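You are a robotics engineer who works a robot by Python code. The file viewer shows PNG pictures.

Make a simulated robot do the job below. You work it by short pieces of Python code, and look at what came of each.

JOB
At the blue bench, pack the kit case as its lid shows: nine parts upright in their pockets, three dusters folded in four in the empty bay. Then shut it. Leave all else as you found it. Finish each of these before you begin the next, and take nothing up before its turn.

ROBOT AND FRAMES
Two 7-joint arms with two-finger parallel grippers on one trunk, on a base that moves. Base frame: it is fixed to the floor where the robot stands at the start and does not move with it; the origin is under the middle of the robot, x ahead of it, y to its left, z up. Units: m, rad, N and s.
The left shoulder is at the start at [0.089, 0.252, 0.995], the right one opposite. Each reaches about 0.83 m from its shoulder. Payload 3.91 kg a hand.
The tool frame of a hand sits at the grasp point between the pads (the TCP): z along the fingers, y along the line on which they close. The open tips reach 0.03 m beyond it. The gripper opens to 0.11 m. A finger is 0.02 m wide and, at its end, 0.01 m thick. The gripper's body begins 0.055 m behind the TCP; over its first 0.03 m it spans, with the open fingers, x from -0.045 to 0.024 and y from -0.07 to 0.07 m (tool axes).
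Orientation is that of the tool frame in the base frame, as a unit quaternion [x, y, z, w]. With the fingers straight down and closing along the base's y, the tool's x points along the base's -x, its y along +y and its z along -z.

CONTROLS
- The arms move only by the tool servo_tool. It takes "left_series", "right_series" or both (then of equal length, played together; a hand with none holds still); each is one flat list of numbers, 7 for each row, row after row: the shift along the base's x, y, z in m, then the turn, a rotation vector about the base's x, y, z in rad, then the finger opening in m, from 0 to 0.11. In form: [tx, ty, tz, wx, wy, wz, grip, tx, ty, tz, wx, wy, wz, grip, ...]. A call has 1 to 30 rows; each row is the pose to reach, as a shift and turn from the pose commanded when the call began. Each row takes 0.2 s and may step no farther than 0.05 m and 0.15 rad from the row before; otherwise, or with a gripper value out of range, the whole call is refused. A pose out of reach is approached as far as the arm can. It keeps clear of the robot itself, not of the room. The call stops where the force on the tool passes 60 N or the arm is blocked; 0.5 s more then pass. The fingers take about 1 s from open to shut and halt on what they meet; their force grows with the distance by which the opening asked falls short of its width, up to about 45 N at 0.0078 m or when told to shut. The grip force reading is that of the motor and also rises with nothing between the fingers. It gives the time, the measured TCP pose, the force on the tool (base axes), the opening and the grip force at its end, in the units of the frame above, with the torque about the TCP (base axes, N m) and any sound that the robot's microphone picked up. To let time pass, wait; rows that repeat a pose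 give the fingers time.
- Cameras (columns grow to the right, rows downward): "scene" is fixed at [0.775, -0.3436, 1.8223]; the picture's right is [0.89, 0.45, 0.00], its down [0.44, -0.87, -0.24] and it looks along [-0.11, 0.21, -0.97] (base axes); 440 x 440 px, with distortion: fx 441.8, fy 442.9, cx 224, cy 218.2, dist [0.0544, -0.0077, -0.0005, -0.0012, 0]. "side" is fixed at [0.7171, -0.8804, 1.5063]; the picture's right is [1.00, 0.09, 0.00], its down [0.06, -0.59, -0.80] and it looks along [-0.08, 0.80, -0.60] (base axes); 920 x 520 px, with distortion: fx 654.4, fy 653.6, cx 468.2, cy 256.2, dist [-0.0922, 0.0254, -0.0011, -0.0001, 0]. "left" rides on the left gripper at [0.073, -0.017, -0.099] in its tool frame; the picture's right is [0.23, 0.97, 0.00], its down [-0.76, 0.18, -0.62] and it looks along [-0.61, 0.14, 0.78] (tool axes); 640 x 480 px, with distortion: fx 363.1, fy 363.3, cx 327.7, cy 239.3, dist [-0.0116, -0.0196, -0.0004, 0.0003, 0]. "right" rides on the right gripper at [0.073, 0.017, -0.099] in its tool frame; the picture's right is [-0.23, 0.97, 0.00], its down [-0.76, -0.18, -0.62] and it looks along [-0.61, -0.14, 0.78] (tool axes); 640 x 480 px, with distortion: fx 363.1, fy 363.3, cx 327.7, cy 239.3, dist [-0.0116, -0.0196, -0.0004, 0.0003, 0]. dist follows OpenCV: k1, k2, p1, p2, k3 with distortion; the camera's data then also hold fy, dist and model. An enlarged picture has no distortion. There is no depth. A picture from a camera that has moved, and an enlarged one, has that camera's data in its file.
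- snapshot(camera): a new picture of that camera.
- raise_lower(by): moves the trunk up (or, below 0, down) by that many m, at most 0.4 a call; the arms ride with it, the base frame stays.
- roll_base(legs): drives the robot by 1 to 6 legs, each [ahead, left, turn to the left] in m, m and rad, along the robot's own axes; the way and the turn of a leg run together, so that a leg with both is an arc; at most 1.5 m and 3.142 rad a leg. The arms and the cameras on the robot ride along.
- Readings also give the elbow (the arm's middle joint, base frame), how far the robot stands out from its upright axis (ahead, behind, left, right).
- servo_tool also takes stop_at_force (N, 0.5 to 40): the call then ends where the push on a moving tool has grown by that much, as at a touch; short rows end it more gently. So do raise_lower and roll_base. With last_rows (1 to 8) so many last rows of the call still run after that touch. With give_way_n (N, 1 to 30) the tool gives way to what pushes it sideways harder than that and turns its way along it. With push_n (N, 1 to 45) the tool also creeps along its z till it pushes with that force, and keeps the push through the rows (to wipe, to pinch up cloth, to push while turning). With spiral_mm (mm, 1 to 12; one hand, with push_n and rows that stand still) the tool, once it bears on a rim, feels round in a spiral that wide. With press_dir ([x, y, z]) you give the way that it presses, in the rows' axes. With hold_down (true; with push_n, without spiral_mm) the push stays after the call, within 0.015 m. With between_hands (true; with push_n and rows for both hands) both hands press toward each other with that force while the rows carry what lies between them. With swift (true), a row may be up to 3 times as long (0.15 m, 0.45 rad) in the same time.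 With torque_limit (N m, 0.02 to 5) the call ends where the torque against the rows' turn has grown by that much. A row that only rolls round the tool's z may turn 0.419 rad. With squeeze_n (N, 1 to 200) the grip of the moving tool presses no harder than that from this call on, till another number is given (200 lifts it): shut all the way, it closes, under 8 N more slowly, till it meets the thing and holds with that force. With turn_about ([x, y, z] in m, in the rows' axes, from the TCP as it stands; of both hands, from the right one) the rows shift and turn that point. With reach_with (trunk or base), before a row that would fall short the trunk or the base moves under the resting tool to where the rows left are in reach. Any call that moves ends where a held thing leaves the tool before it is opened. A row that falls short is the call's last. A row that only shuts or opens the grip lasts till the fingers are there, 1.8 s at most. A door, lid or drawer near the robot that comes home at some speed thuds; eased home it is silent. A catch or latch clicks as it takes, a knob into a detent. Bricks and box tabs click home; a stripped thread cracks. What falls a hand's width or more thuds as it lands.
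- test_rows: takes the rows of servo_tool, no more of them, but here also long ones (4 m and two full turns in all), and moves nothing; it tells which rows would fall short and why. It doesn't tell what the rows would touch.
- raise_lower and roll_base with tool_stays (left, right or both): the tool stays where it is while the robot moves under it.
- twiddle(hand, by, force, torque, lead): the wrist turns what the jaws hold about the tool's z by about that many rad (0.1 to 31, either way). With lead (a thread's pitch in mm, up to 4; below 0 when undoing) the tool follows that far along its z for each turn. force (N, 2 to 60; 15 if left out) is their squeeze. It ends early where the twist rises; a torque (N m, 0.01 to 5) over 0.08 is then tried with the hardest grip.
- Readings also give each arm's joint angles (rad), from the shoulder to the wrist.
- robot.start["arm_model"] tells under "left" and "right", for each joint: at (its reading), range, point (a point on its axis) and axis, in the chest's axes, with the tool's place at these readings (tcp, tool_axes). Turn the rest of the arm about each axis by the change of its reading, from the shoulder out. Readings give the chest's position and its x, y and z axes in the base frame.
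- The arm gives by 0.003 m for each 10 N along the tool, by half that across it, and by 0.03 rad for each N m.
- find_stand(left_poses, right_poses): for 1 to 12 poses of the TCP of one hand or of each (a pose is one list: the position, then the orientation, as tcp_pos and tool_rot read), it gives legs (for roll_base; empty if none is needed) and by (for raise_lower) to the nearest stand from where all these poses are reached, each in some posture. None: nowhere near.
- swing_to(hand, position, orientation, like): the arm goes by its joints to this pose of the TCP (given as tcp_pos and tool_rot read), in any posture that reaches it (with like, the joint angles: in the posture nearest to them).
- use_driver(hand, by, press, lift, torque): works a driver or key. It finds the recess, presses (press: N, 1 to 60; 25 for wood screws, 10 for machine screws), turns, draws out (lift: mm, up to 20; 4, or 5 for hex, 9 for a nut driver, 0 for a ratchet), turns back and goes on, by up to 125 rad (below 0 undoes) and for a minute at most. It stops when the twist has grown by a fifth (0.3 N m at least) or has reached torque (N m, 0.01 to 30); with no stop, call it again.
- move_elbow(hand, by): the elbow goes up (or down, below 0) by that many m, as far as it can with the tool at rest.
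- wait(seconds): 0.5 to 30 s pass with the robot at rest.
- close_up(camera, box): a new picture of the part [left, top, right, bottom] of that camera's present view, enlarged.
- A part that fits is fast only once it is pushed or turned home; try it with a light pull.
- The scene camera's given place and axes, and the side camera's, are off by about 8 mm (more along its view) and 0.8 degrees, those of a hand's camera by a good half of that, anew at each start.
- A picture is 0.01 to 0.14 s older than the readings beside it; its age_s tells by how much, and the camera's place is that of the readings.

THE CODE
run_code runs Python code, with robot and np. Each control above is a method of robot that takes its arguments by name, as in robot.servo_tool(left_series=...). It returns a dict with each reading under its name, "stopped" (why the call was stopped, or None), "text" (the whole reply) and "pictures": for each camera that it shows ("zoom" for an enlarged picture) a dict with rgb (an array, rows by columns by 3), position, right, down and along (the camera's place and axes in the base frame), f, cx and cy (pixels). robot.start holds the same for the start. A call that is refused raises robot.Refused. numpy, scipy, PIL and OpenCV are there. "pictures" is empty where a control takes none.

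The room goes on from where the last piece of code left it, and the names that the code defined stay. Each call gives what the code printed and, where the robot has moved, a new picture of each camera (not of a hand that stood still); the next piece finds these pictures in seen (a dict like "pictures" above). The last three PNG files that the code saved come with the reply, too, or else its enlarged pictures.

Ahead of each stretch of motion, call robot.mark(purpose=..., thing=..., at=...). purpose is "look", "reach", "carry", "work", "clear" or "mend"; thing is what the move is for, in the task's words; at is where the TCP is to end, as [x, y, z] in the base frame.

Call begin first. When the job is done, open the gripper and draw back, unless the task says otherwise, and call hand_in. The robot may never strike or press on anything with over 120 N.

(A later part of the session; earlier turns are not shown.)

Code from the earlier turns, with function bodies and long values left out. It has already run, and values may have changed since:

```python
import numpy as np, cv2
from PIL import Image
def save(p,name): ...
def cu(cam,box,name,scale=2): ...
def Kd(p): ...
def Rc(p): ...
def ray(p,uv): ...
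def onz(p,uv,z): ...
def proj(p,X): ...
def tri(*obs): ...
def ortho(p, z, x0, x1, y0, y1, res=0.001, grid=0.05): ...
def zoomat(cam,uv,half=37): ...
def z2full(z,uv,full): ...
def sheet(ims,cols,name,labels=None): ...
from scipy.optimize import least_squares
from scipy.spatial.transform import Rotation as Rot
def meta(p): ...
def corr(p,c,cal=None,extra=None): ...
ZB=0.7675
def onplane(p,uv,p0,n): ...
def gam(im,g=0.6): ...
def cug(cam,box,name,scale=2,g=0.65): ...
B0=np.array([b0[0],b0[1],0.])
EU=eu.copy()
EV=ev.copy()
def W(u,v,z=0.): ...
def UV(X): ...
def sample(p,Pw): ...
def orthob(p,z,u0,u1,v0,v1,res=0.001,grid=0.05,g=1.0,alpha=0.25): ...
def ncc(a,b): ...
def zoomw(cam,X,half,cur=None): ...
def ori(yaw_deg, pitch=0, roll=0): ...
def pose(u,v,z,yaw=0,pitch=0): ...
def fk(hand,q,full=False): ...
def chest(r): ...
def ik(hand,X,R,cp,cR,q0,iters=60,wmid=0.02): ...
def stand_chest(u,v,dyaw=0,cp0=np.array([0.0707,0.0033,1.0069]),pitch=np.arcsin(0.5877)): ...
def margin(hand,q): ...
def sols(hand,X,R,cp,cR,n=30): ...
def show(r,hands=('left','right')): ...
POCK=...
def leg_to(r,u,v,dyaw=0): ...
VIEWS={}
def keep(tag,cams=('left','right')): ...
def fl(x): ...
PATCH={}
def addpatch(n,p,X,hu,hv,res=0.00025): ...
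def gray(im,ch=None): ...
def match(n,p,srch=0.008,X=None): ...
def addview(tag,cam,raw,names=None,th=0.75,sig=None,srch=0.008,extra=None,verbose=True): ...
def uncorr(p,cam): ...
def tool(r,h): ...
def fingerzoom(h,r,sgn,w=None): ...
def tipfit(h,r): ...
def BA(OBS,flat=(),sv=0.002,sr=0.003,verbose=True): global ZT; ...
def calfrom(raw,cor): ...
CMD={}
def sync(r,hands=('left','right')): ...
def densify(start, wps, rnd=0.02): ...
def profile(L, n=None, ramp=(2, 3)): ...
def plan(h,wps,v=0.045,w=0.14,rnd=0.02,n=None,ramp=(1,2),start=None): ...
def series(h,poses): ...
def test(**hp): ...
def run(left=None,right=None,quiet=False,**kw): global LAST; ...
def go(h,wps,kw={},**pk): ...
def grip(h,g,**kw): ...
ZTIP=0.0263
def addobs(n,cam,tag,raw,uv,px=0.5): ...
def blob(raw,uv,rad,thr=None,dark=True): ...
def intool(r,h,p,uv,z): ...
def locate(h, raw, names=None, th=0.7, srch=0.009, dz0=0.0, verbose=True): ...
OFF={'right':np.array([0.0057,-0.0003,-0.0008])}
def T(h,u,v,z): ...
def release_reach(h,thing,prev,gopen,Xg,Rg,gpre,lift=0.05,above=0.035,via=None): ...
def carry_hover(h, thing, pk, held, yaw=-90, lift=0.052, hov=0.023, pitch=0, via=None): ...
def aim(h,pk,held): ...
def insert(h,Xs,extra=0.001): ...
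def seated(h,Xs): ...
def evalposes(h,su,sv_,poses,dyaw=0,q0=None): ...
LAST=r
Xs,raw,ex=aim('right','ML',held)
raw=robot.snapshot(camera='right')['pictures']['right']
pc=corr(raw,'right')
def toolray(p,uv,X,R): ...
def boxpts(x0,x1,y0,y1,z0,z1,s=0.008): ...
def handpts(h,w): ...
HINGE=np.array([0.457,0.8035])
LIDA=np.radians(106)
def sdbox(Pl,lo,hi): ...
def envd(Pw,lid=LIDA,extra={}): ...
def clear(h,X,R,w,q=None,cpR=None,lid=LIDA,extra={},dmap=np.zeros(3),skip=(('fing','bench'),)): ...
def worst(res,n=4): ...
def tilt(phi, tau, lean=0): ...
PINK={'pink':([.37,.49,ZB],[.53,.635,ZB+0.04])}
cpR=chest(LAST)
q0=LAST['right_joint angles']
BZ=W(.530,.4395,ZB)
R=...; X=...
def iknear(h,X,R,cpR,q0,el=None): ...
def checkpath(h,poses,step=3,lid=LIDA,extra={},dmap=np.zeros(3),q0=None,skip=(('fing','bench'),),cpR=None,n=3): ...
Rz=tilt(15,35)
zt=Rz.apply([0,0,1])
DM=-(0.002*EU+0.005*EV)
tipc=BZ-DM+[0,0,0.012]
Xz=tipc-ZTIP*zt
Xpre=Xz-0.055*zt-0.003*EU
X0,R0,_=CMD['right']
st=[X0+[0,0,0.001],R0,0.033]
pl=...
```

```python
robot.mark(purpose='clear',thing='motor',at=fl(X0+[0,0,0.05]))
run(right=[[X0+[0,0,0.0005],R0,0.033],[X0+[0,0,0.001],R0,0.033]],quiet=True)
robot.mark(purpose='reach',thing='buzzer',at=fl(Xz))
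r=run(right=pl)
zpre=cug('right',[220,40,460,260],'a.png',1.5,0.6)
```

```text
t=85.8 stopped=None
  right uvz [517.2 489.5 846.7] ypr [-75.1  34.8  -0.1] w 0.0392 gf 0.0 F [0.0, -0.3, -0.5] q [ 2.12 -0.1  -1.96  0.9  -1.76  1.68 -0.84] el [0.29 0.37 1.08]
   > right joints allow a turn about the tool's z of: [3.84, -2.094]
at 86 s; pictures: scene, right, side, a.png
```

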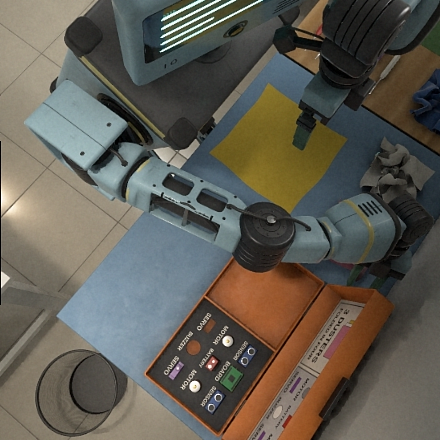

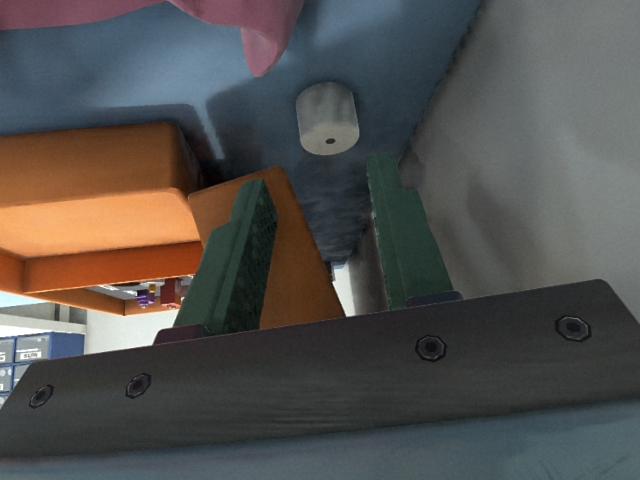

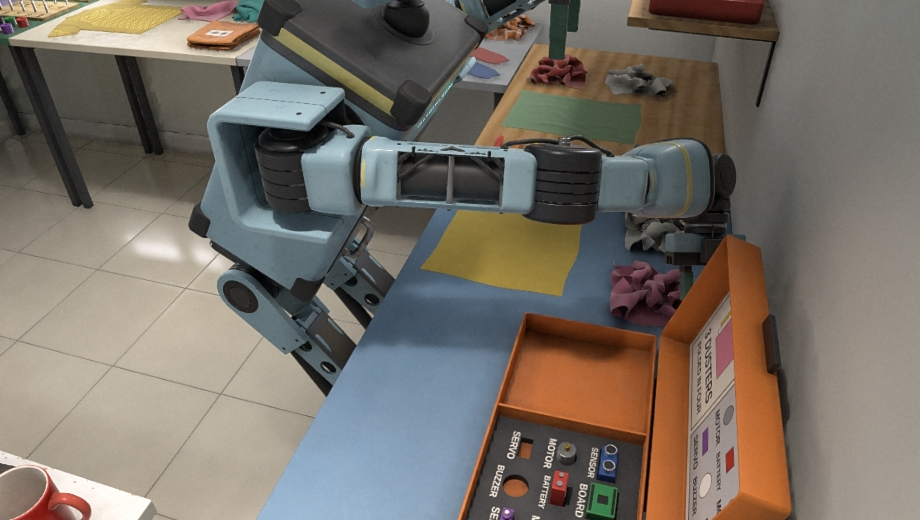

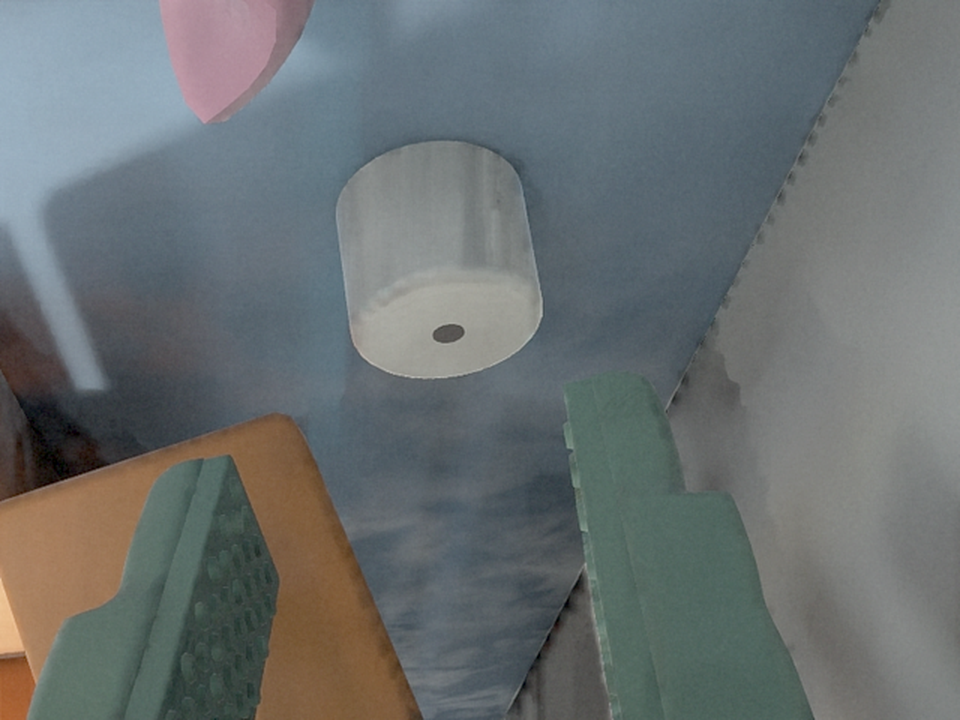

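```python
zfar=cug('right',[290,225,390,305],'a.png',2,0.6)
cug('right',[0,260,200,410],'b.png',1.5,0.8)
keep('bz',['right'])
zc=corr(zpre,'right')
for z in(0.789,0.7905,0.792): print(z,UV(onz(zc,(448/1.5,333/1.5),z)))
print('base front',UV(onz(zc,(435/1.5,141/1.5),0.7667)))
pc=corr(VIEWS[('bz','right')],'right')
print('wall/bench edge',[UV(onz(pc,uv,0.7667)) for uv in((483,3),(400,160),(350,258))])
print('case corner bottom',UV(onz(pc,(176,123),0.7667)),UV(onz(pc,(2,137),0.7667)))
print('lid corner',UV(onplane(pc,(278,166),W(0,.441,0),EV)),UV(onplane(pc,(345,316),W(0,.441,0),EV)),UV(onplane(pc,(188,195),W(0,.441,0),EV)))
print('cam',UV(pc['position']))
```

```text
0.789 [0.5316 0.4513 0.789 ]
0.7905 [0.5313 0.4537 0.7905]
0.792 [0.5309 0.4561 0.792 ]
base front [0.5315 0.4663 0.7667]
wall/bench edge [array([0.5905, 0.5056, 0.7667]), array([0.5882, 0.3853, 0.7667]), array([0.5859, 0.114 , 0.7667])]
case corner bottom [0.4551 0.4435 0.7667] [0.369  0.4439 0.7667]
lid corner [0.5048 0.441  0.7947] [0.5284 0.441  0.8728] [0.4601 0.441  0.8065]
cam [0.5084 0.6066 0.8866]
at 86 s; pictures: a.png, b.png
```

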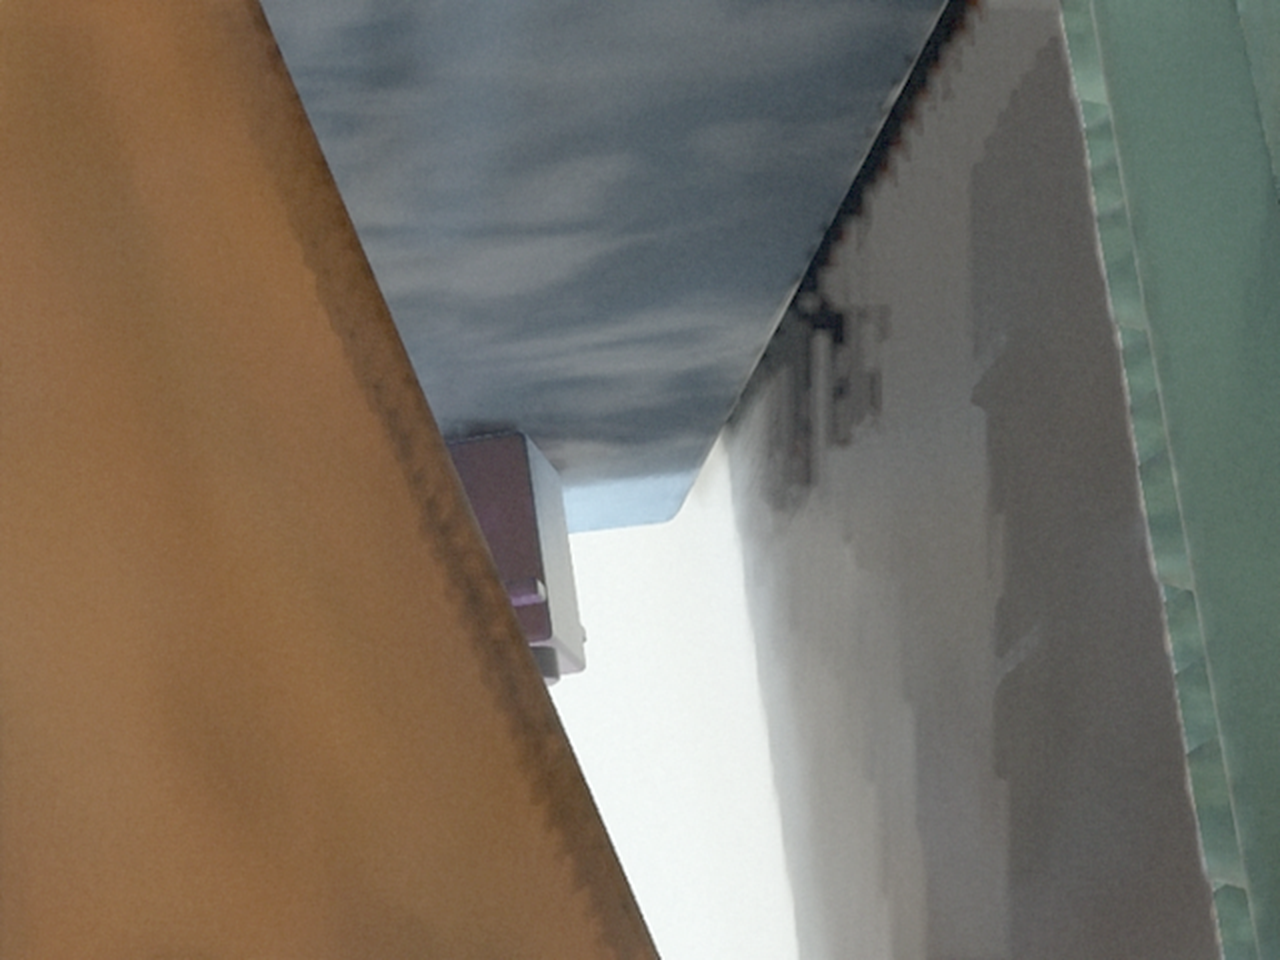

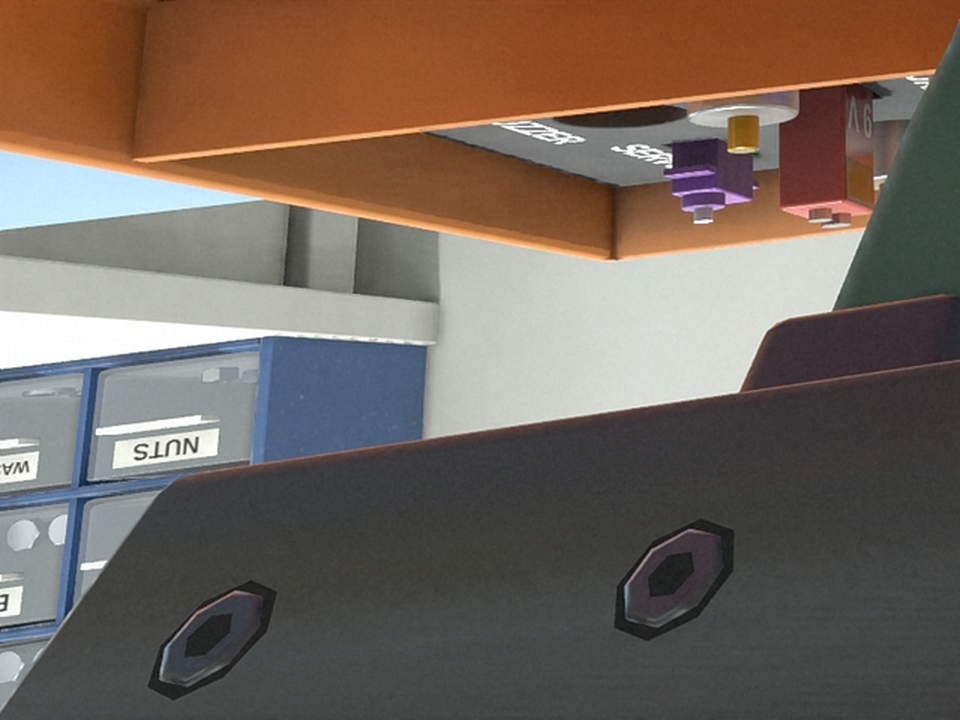

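```python
zc=corr(zfar,'right')
for nm,uv,z in(('near base',(527,432),0),('left base',(447,442),0),('far base',(562,477),0),('bench corner',(676,521),0),('top near',(552,640),.027),('top far',(586,670),.027),('flange',(545,590),.02)):
    print(nm,UV(onz(zc,np.array(uv)/2,0.7667+z)))
```

```text
near base [0.5587 0.1081 0.7667]
left base [0.5492 0.1074 0.7667]
far base [0.5649 0.0825 0.7667]
bench corner [0.5826 0.0497 0.7667]
top near [0.5574 0.1185 0.7937]
top far [0.5631 0.0973 0.7937]
flange [0.5579 0.1127 0.7867]
at 86 s; pictures: none, as the robot has not moved
```

```python
zc=corr(zpre,'right')
# silhouette points: base arc, top arc, hole
basep=np.array([(337,205),(350,177),(385,152),(435,141),(480,146),(510,162),(522,185)])/1.5
topp=np.array([(356,345),(385,370),(430,378),(480,371),(520,347),(541,315)])/1.5
def cylres(x):
    u,v,zb,hh=x; rr=0.01445
    a=[np.linalg.norm(UV(onz(zc,p,zb))[:2]-[u,v])-rr for p in basep]
    b=[np.linalg.norm(UV(onz(zc,p,zb+hh-0.0005))[:2]-[u,v])-rr for p in topp]
    c=UV(onz(zc,(448/1.5,333/1.5),zb+hh))[:2]-[u,v]
    return np.array(a+b+list(c))*1000
s=least_squares(cylres,[.531,.452,.7667,.023],x_scale=0.001); print(s.x,np.round(s.fun,2))
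bu,bv,bz,bh=s.x
DM=-(0.002*EU+(bv-0.4435)*EV)+[0,0,ZB-bz]; print(UV(B0+DM))
zt=Rz.apply([0,0,1]); Xz=W(bu+0.0005,bv+0.0005,bz+0.0125)-ZTIP*zt
pl=plan('right',[(Xz-0.02*zt,Rz,0.036),(Xz,Rz,0.036)],v=0.015,rnd=0.004)
checkpath('right',pl,1,extra=PINK,dmap=DM,n=5);
```

```text
[0.5318 0.4501 0.765  0.023 ] [ 0.27  0.22  0.05 -0.25 -0.11  0.28  0.35 -0.17 -0.25 -0.1   0.21 -0.52
 -0.06  0.05 -0.47]
[-0.002  -0.0066  0.0025]
0 [519. 486. 838.] e0.000 m0.30 el [0.29 0.37 1.08] [('fing-lid', 13), ('fing-pink', 15), ('body-wall', 21), ('body-lid', 35), ('fing-wall', 37)]
1 [523. 481. 825.] e0.000 m0.30 el [0.29 0.37 1.07] [('fing-lid', 8), ('fing-pink', 14), ('body-wall', 17), ('body-lid', 29), ('fing-wall', 35)]
2 [526. 475. 813.] e0.000 m0.30 el [0.29 0.37 1.06] [('fing-lid', 2), ('fing-pink', 12), ('body-wall', 14), ('cam-pink', 23), ('body-lid', 23)]
3 [528. 468. 804.] e0.000 m0.31 el [0.29 0.37 1.06] [('fing-lid', 1), ('fing-pink', 13), ('body-wall', 13), ('cam-pink', 13), ('body-lid', 17)]
4 [528. 465. 799.] e0.000 m0.32 el [0.29 0.37 1.06] [('fing-lid', 2), ('cam-pink', 9), ('body-wall', 12), ('fing-pink', 13), ('body-lid', 14)]
at 86 s; pictures: none, as the robot has not moved
```

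```python
Xz2=Xz+0.0012*EU+0.001*EV
pl=plan('right',[(Xz2-0.022*zt+0.005*EV,Rz,0.036),(Xz2,Rz,0.036)],v=0.012,rnd=0.004)
checkpath('right',pl,1,extra=PINK,dmap=DM,n=3);
r=run(right=pl,stop_at_force=4)
zpre2=cug('right',[240,100,420,290],'a.png',1.5,0.6)
zfar2=cug('right',[285,250,385,330],'b.png',2,0.6)
```

```text
0 [519. 488. 839.] e0.000 m0.30 el [0.29 0.37 1.08] [('fing-pink', 15), ('fing-lid', 15), ('body-wall', 21)]
1 [523. 486. 828.] e0.000 m0.29 el [0.29 0.38 1.07] [('fing-pink', 12), ('fing-lid', 13), ('body-wall', 17)]
2 [526. 483. 818.] e0.000 m0.28 el [0.29 0.38 1.06] [('fing-lid', 11), ('fing-pink', 11), ('body-wall', 14)]
3 [528. 476. 809.] e0.000 m0.29 el [0.29 0.37 1.06] [('fing-lid', 5), ('fing-pink', 12), ('body-wall', 12)]
4 [529. 469. 802.] e0.000 m0.30 el [0.29 0.37 1.06] [('fing-lid', 3), ('body-wall', 11), ('cam-pink', 12)]
5 [530. 466. 799.] e0.000 m0.31 el [0.29 0.37 1.05] [('fing-lid', 3), ('cam-pink', 9), ('body-wall', 11)]
t=88.5 stopped=None
  right uvz [529.5 466.3 798.5] ypr [-75.3  35.2   0.2] w 0.0364 gf 0.1 F [-0.2, 0.0, -0.2] q [ 2.03 -0.1  -2.01  0.81 -1.81  1.59 -0.87] el [0.29 0.37 1.05]
   > right joints allow a turn about the tool's z of: [4.014, -2.094]
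at 88 s; pictures: scene, right, side, a.png, b.png
```

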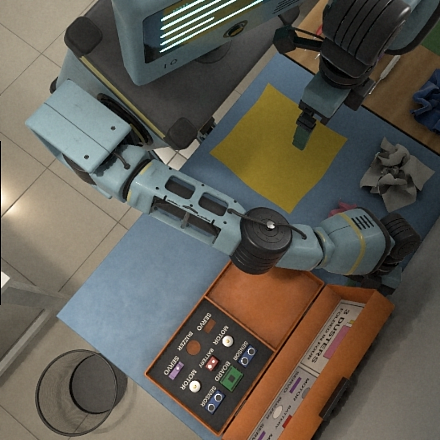

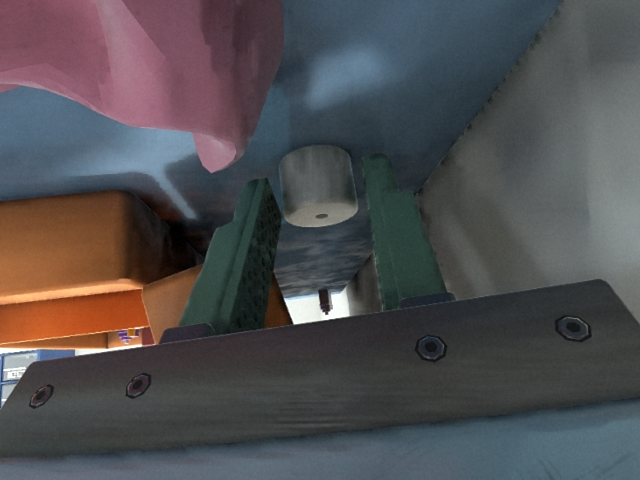

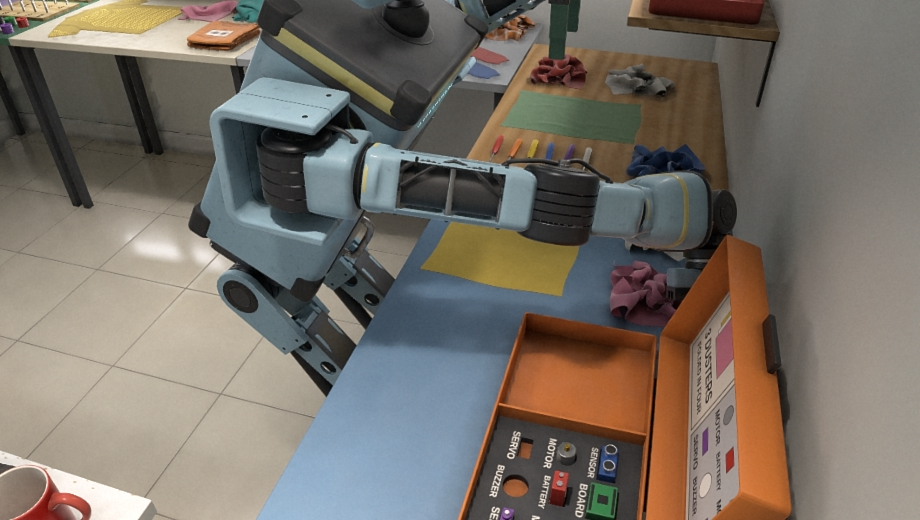

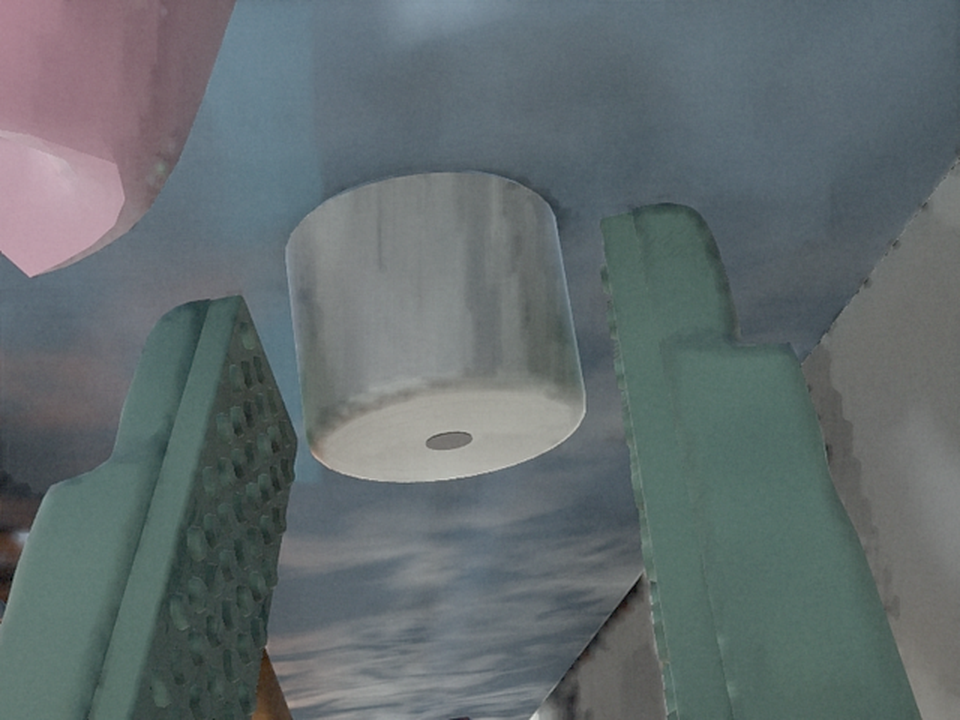

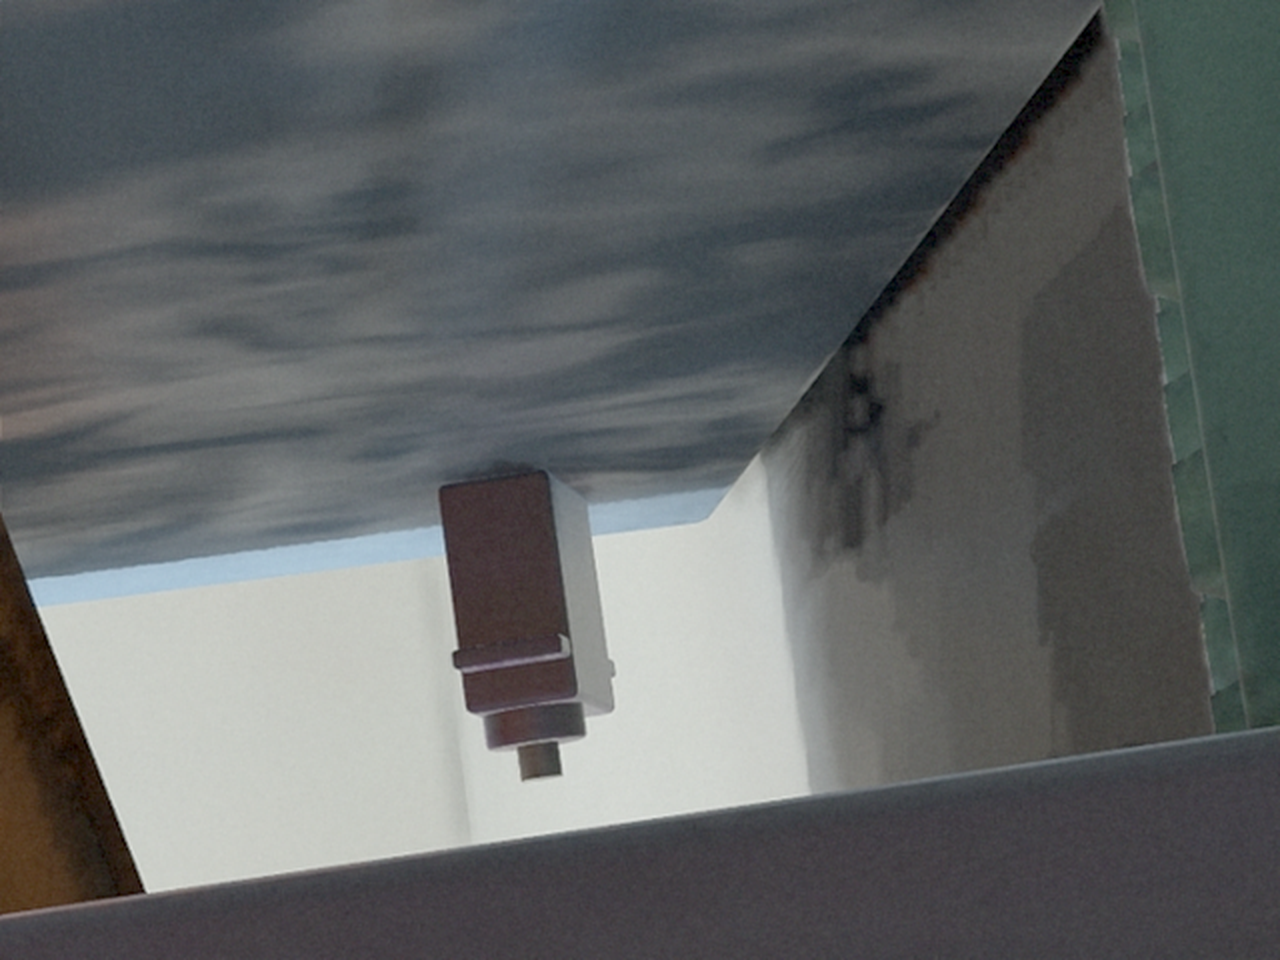

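```python
RS=LAST
r=grip('right',0.0,squeeze_n=18); GR=LAST
zg=cug('right',[240,100,420,290],'a.png',1.5,0.6)
zc=corr(zfar2,'right'); print(UV(zc['position']))
for zb in(0.765,0.762,0.759):
  print(zb,[(nm,np.round(UV(onz(zc,np.array(uv)/2,zb))[:2]*1000,1)) for nm,uv in(('bl',(441,486)),('br',(547,470)),('far',(588,502)),('corner',(705,520)),('edge',(40,606)))])
def ang(a,b): return np.arccos(ray(zc,np.array(a)/2)[1]@ray(zc,np.array(b)/2)[1])
print('dist by width',0.0128*np.cos(0.3)/ang((440,486),(548,470)),'by height',0.0338/ang((500,477),(541,779)),'wall',0.027/ang((547,470),(577,699)))
```

```text
t=89.2 stopped=None
  right uvz [529.4 466.2 798.7] ypr [-74.8  34.8  -0. ] w 0.0283 gf 14.6 F [0.1, 0.1, -0.2] q [ 2.03 -0.09 -2.01  0.82 -1.81  1.59 -0.88] el [0.29 0.37 1.05]
   > right joints allow a turn about the tool's z of: [4.014, -2.094]
[0.5202 0.5837 0.8375]
0.765 [('bl', array([547. , 112.8])), ('br', array([558.5, 115.1])), ('far', array([564.9,  88. ])), ('corner', array([581. ,  61.8])), ('edge', array([500.7,  57. ]))]
0.762 [('bl', array([548.1,  93.3])), ('br', array([560. ,  95.8])), ('far', array([566.7,  67.5])), ('corner', array([583.5,  40.2])), ('edge', array([499.9,  35.2]))]
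0.759 [('bl', array([549.2,  73.8])), ('br', array([561.6,  76.4])), ('far', array([568.6,  47. ])), ('corner', array([586. ,  18.7])), ('edge', array([499.1,  13.4]))]
dist by width 0.4924731485608133 by height 0.49720954422558106 wall 0.522448986029623
at 89 s; pictures: scene, right, side, a.png
```

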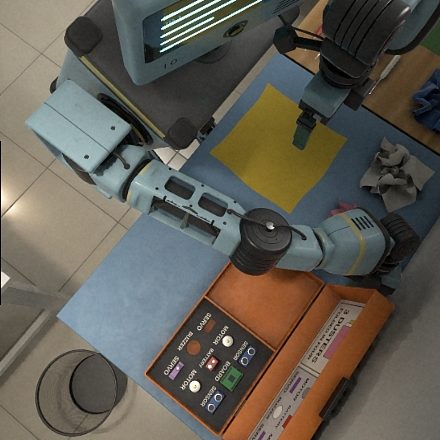

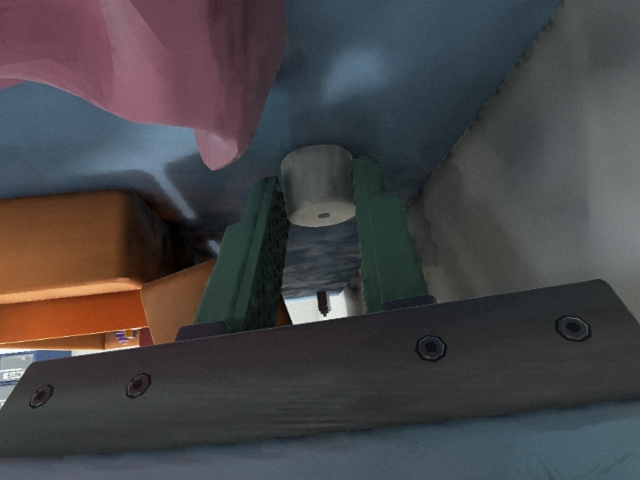

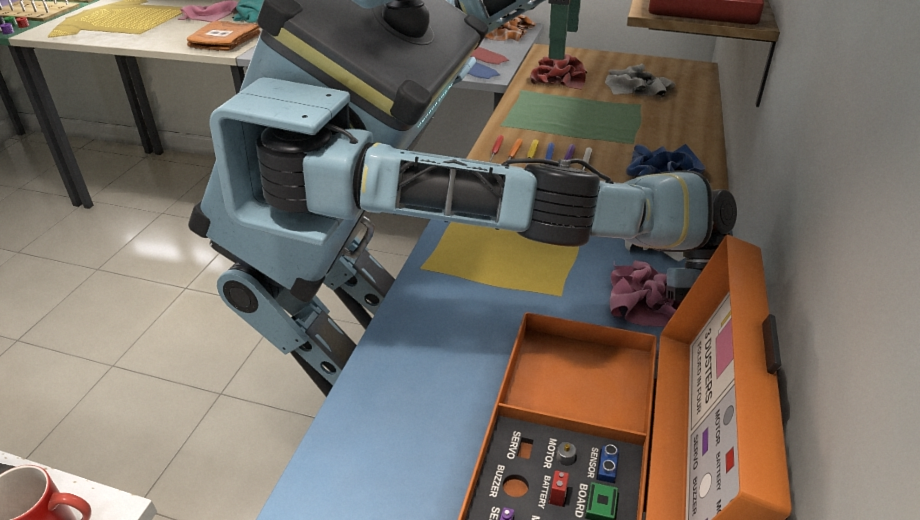

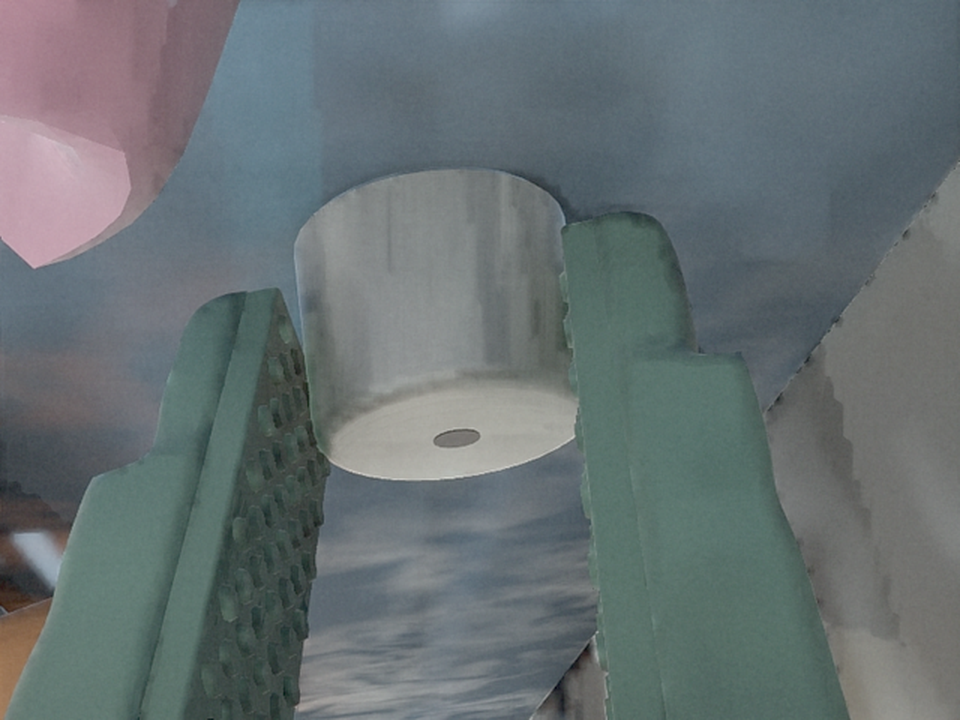

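```python
zc=corr(zg,'right')
basep=np.array([(297,237),(320,208),(365,181),(420,169),(470,168),(520,179),(553,201)])/1.5
topp=np.array([(333,465),(370,477),(420,480),(480,475),(540,457),(574,438)])/1.5
hole=np.array((457,438))/1.5
def cylres(x):
    u,v,zb,hh=x; rr=0.01445
    a=[np.linalg.norm(UV(onz(zc,p,zb))[:2]-[u,v])-rr for p in basep]
    b=[np.linalg.norm(UV(onz(zc,p,zb+hh-0.0005))[:2]-[u,v])-rr for p in topp]
    c=UV(onz(zc,hole,zb+hh))[:2]-[u,v]
    return np.array(a+b+list(c))*1000
s=least_squares(cylres,[.531,.452,.7667,.023],x_scale=0.001); print(s.x,np.round(s.fun,2))
X,R=tool(GR,'right'); held=R.inv().apply(W(*s.x[:3])-X); print(held)
cpR=chest(LAST)
for phi in(15,30,45,60,75,90):
    Rg=tilt(phi,34.8); Xs=T('right',*POCK['BZ'],ZB+0.004)-Rg.apply(held)
    q,e,er,pts=ik('right',Xs,Rg,*cpR,LAST['right_joint angles'])
    print(phi,np.round(q,2),round(e,4),round(margin('right',q),2),np.round(UV(pts[3]),2),worst(clear('right',Xs,Rg,0.038,q,cpR,extra={'bat':([.344,.123,ZB],[.362,.151,ZB+.053]),'ML':([.34,.183,ZB],[.366,.209,ZB+.041]),'VR':([.29,.057,ZB],[.308,.099,ZB+.039])},dmap=-0.0055*EU),3))
```

```text
[0.5337 0.4478 0.7633 0.0237] [ 0.24 -0.06  0.21 -0.03 -0.12 -0.14  0.09 -0.05 -0.08 -0.2   0.21 -0.08
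 -0.04  0.23 -0.14]
[ 0.0047 -0.0006  0.0398]
15 [ 1.98  1.18 -1.89  2.23 -2.27  1.73 -0.7 ] 0.0 0.28 [0.12 0.01 1.06] [('fing-case', 7), ('fing-bat', 15), ('fing-ML', 17)]
30 [ 1.89  1.28 -1.81  2.32 -2.43  1.64 -0.94] 0.0 0.19 [0.08 0.   1.06] [('fing-case', 3), ('fing-bat', 17), ('cam-case', 18)]
45 [ 1.78  1.39 -1.74  2.38 -2.55  1.49 -1.2 ] 0.0 0.13 [ 0.05 -0.01  1.06] [('fing-case', 2), ('fing-VR', 18), ('fing-bat', 22)]
60 [ 1.72  1.51 -1.7   2.41 -2.62  1.27 -1.45] 0.0 0.1 [ 0.01 -0.02  1.07] [('fing-case', 4), ('fing-VR', 12), ('fing-bat', 29)]
75 [ 1.72  1.62 -1.72  2.4  -2.61  1.01 -1.74] 0.0 0.11 [-0.03 -0.02  1.08] [('fing-case', 8), ('fing-VR', 10), ('fing-ML', 34)]
90 [ 1.74  1.7  -1.74  2.35 -2.49  0.77 -2.1 ] 0.0 0.16 [-0.05 -0.02  1.09] [('fing-VR', 8), ('fing-case', 14), ('fing-ML', 40)]
at 89 s; pictures: none, as the robot has not moved
```

```python
X0,R0,g=CMD['right']; Rg=tilt(12,34.8); zt=R0.apply([0,0,1])
OFF['right']=np.array([0.0055,0.001,-0.0015])
Xs=T('right',*POCK['BZ'],ZB+0.004)-Rg.apply(held)
robot.mark(purpose='carry',thing='buzzer',at=fl(Xs))
wps=[(X0+[0,0,0.012]+0.012*EV,R0,0),(X0+[0,0,0.062]+0.035*EV-0.008*EU,R0,0),(W(.43,.505,.868),R0,0),(W(.335,.42,.868),Rg,0),(np.array([Xs[0],Xs[1],0.862])+0.015*EV,Rg,0),(Xs+[0,0,0.022],Rg,0)]
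pl=plan('right',wps,v=0.036,rnd=0.012,ramp=(3,3))
checkpath('right',[[p[0],p[1],0.0285] for p in pl],2,extra={**PINK,'bat':([.344,.123,ZB],[.362,.151,ZB+.053])},dmap=DM)
print(test(right=pl))
r=run(right=pl)
zh=cug('right',[220,80,440,290],'a.png',1.5,0.7)
```

```text
0 [530. 473. 806.] e0.000 m0.29 el [0.29 0.37 1.06] [('fing-lid', 9), ('body-wall', 11), ('fing-pink', 11)]
2 [523. 496. 850.] e0.000 m0.26 el [0.29 0.38 1.08] [('body-wall', 17), ('fing-pink', 19), ('fing-lid', 25)]
4 [461. 504. 866.] e0.000 m0.24 el [0.3  0.35 1.11] [('fing-pink', 33), ('fing-lid', 40), ('fing-case', 58)]
6 [401. 479. 868.] e0.000 m0.20 el [0.3  0.3  1.12] [('fing-pink', 40), ('fing-case', 46), ('fing-lid', 46)]
8 [349. 432. 868.] e0.000 m0.18 el [0.29 0.25 1.12] [('fing-case', 40), ('fing-pink', 74), ('cam-pink', 80)]
10 [328. 368. 867.] e0.000 m0.20 el [0.27 0.19 1.13] [('fing-case', 64), ('cam-pink', 86), ('cam-case', 97)]
12 [318. 299. 865.] e0.000 m0.23 el [0.24 0.12 1.13] [('fing-case', 52), ('cam-case', 79), ('body-case', 98)]
14 [309. 230. 863.] e0.000 m0.26 el [0.19 0.07 1.13] [('fing-case', 40), ('fing-bat', 63), ('cam-case', 82)]
16 [301. 169. 855.] e0.000 m0.25 el [0.13 0.03 1.12] [('fing-bat', 23), ('fing-case', 36), ('cam-case', 71)]
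18 [301. 157. 827.] e0.000 m0.28 el [0.13 0.02 1.11] [('fing-bat', 16), ('fing-case', 24), ('cam-case', 45)]
every row is in reach
t=93.4 stopped=None
  right uvz [300.6 155.6 826.6] ypr [-77.9  34.9  -0.1] w 0.0283 gf 14.6 F [-0.2, 0.1, -0.4] q [ 2.32  1.12 -2.21  2.23 -2.13  1.66 -0.6 ] el [0.13 0.02 1.11]
   > right joints allow a turn about the tool's z of: [3.665, -2.443]
at 93 s; pictures: scene, right, side, a.png
```

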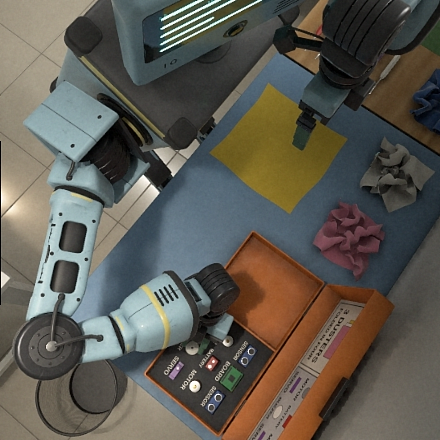

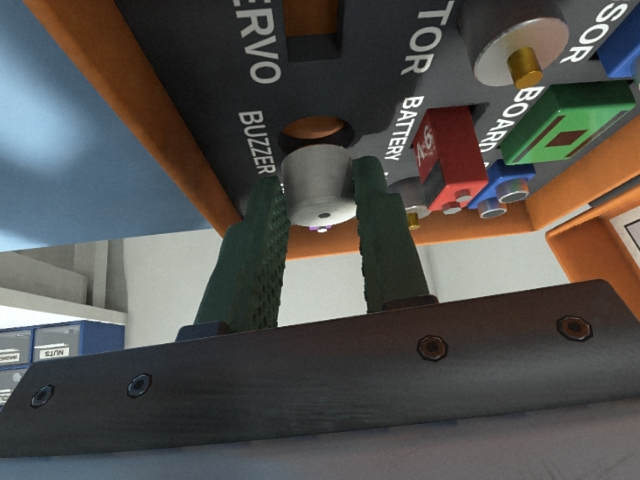

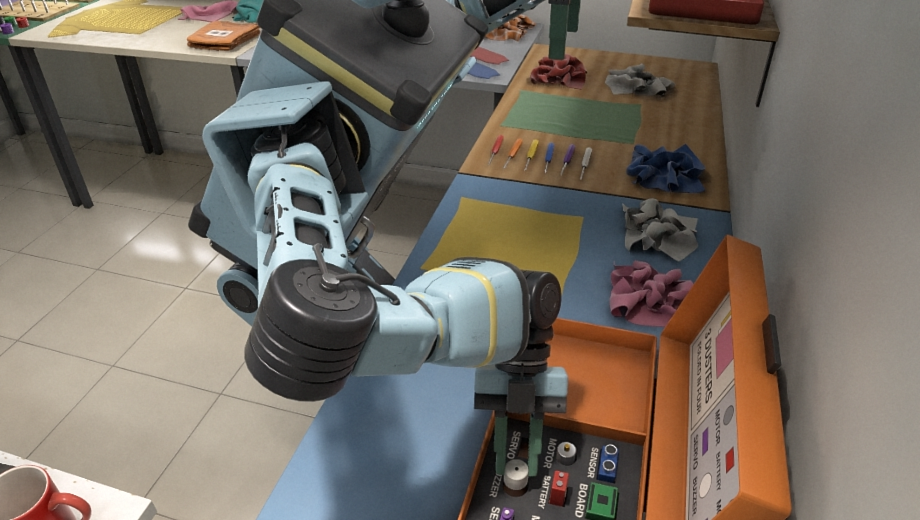

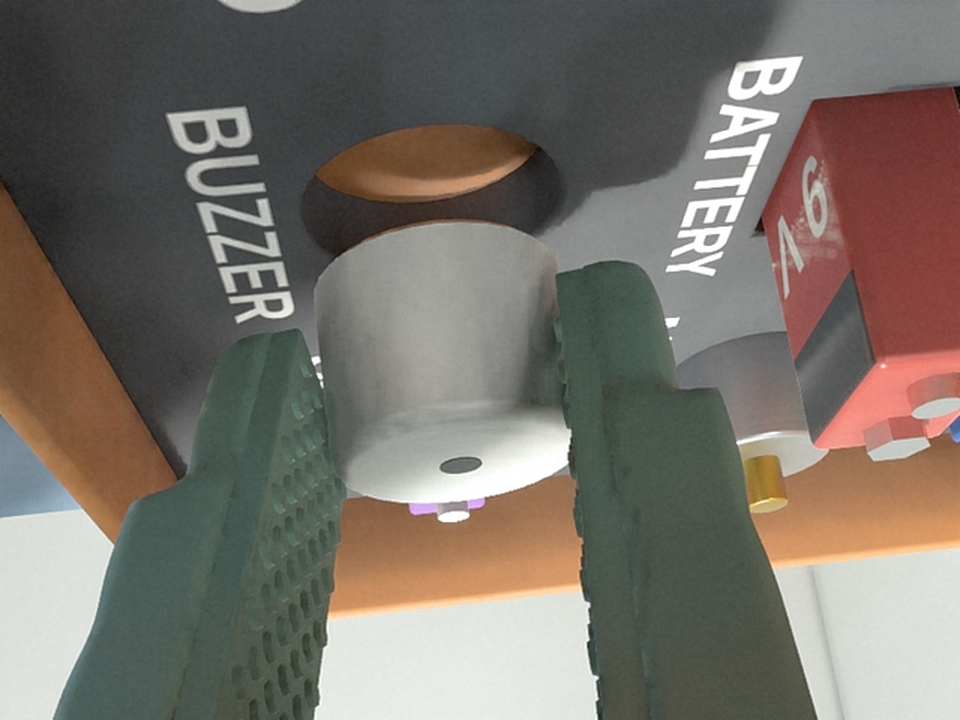

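```python
Xs,raw,ex=aim('right','BZ',held)
zs_=robot.close_up(camera='side',box=[440,433,594,520])['pictures']['zoom']
Image.fromarray(zs_['rgb']).save('a.png')
g=zs_['rgb'].mean(2); sub=g[180:260,420:490]; ys,xs=np.nonzero(sub<sub.min()+30); print(xs.mean()+420,ys.mean()+180,len(xs))
```

```text
locate 8 rms px 0.06 map-told uvz [-7.3 -1.7  0.8] rot [-1.2  1.4 10.1]
['tSLb', 'tBa', 'tMLb', 'tBATa', 'tBATb', 'tVLb', 'tBZa', 'tBZb'] part base (map) [297.9 135.2 792.2] to go [  0.9   1.8 -20.7]
454.72189349112426 209.12130177514794 338
at 93 s; pictures: a.png
```

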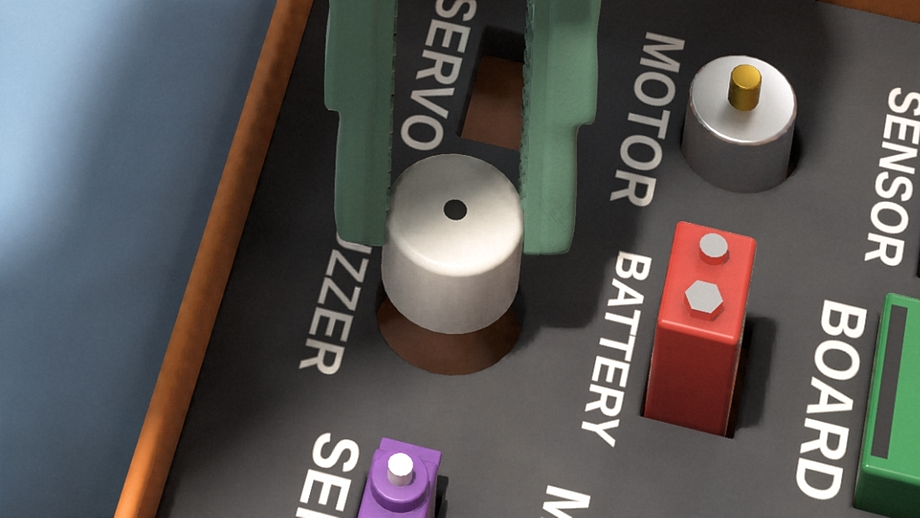

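```python
zsc=corr(zs_,'side'); 
for n in('tBZa','tBATa','tBATb','tMLb'):
    Xm,sm=match(n,zsc,0.003); print(n,None if Xm is None else np.round((UV(Xm)-UV(PATCH[n]['X']))*1000,2),round(sm,2))
Xh_,e_=tri((zsc,(454.7,209.1)),(corr(zh,'right',extra=ex),(461/1.5,465/1.5))); print(UV(Xh_),e_)
d=W(*POCK['BZ'],ZB+0.004+0.0233)-Xh_; print(d@EU,d@EV,d[2])
Xs=0.6*(tool(LAST,'right')[0]+d)+0.4*Xs
r=insert('right',Xs,0.0005); print(seated('right',Xs))
zh=cug('right',[220,80,440,290],'a.png',1.5,0.7)
```

```text
tBZa [-0.06  0.4   0.  ] 0.56
tBATa [-0.04  0.21  0.  ] 0.85
tBATb [-0.12  0.27  0.  ] 0.95
tMLb [-0.01  0.22  0.  ] 0.94
[0.2981 0.1373 0.8167] [0.0, 0.0]
0.0006732369039624015 -0.0002845848647329692 -0.021866579710599354
t=95.2 stopped=stopped in row 6 (right hand): the force on the tool changed by as much as was asked; the commanded pose now lies on the row's line, as far along as the tool got
  right uvz [301.8 156.8 809. ] ypr [-77.9  34.9  -0.1] w 0.0283 gf 15.2 F [0.5, -0.3, 0.4] q [ 2.27  1.09 -2.22  2.2  -2.17  1.63 -0.58] el [0.14 0.03 1.1 ]
   > right joints allow a turn about the tool's z of: [3.665, -2.443] | stopped in row 6 (right hand): the force on the tool changed by as much as was asked; the commanded pose now lies on the row's line, as far along as the tool got
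above seat mm 3.8
False
at 95 s; pictures: scene, right, side, a.png
```

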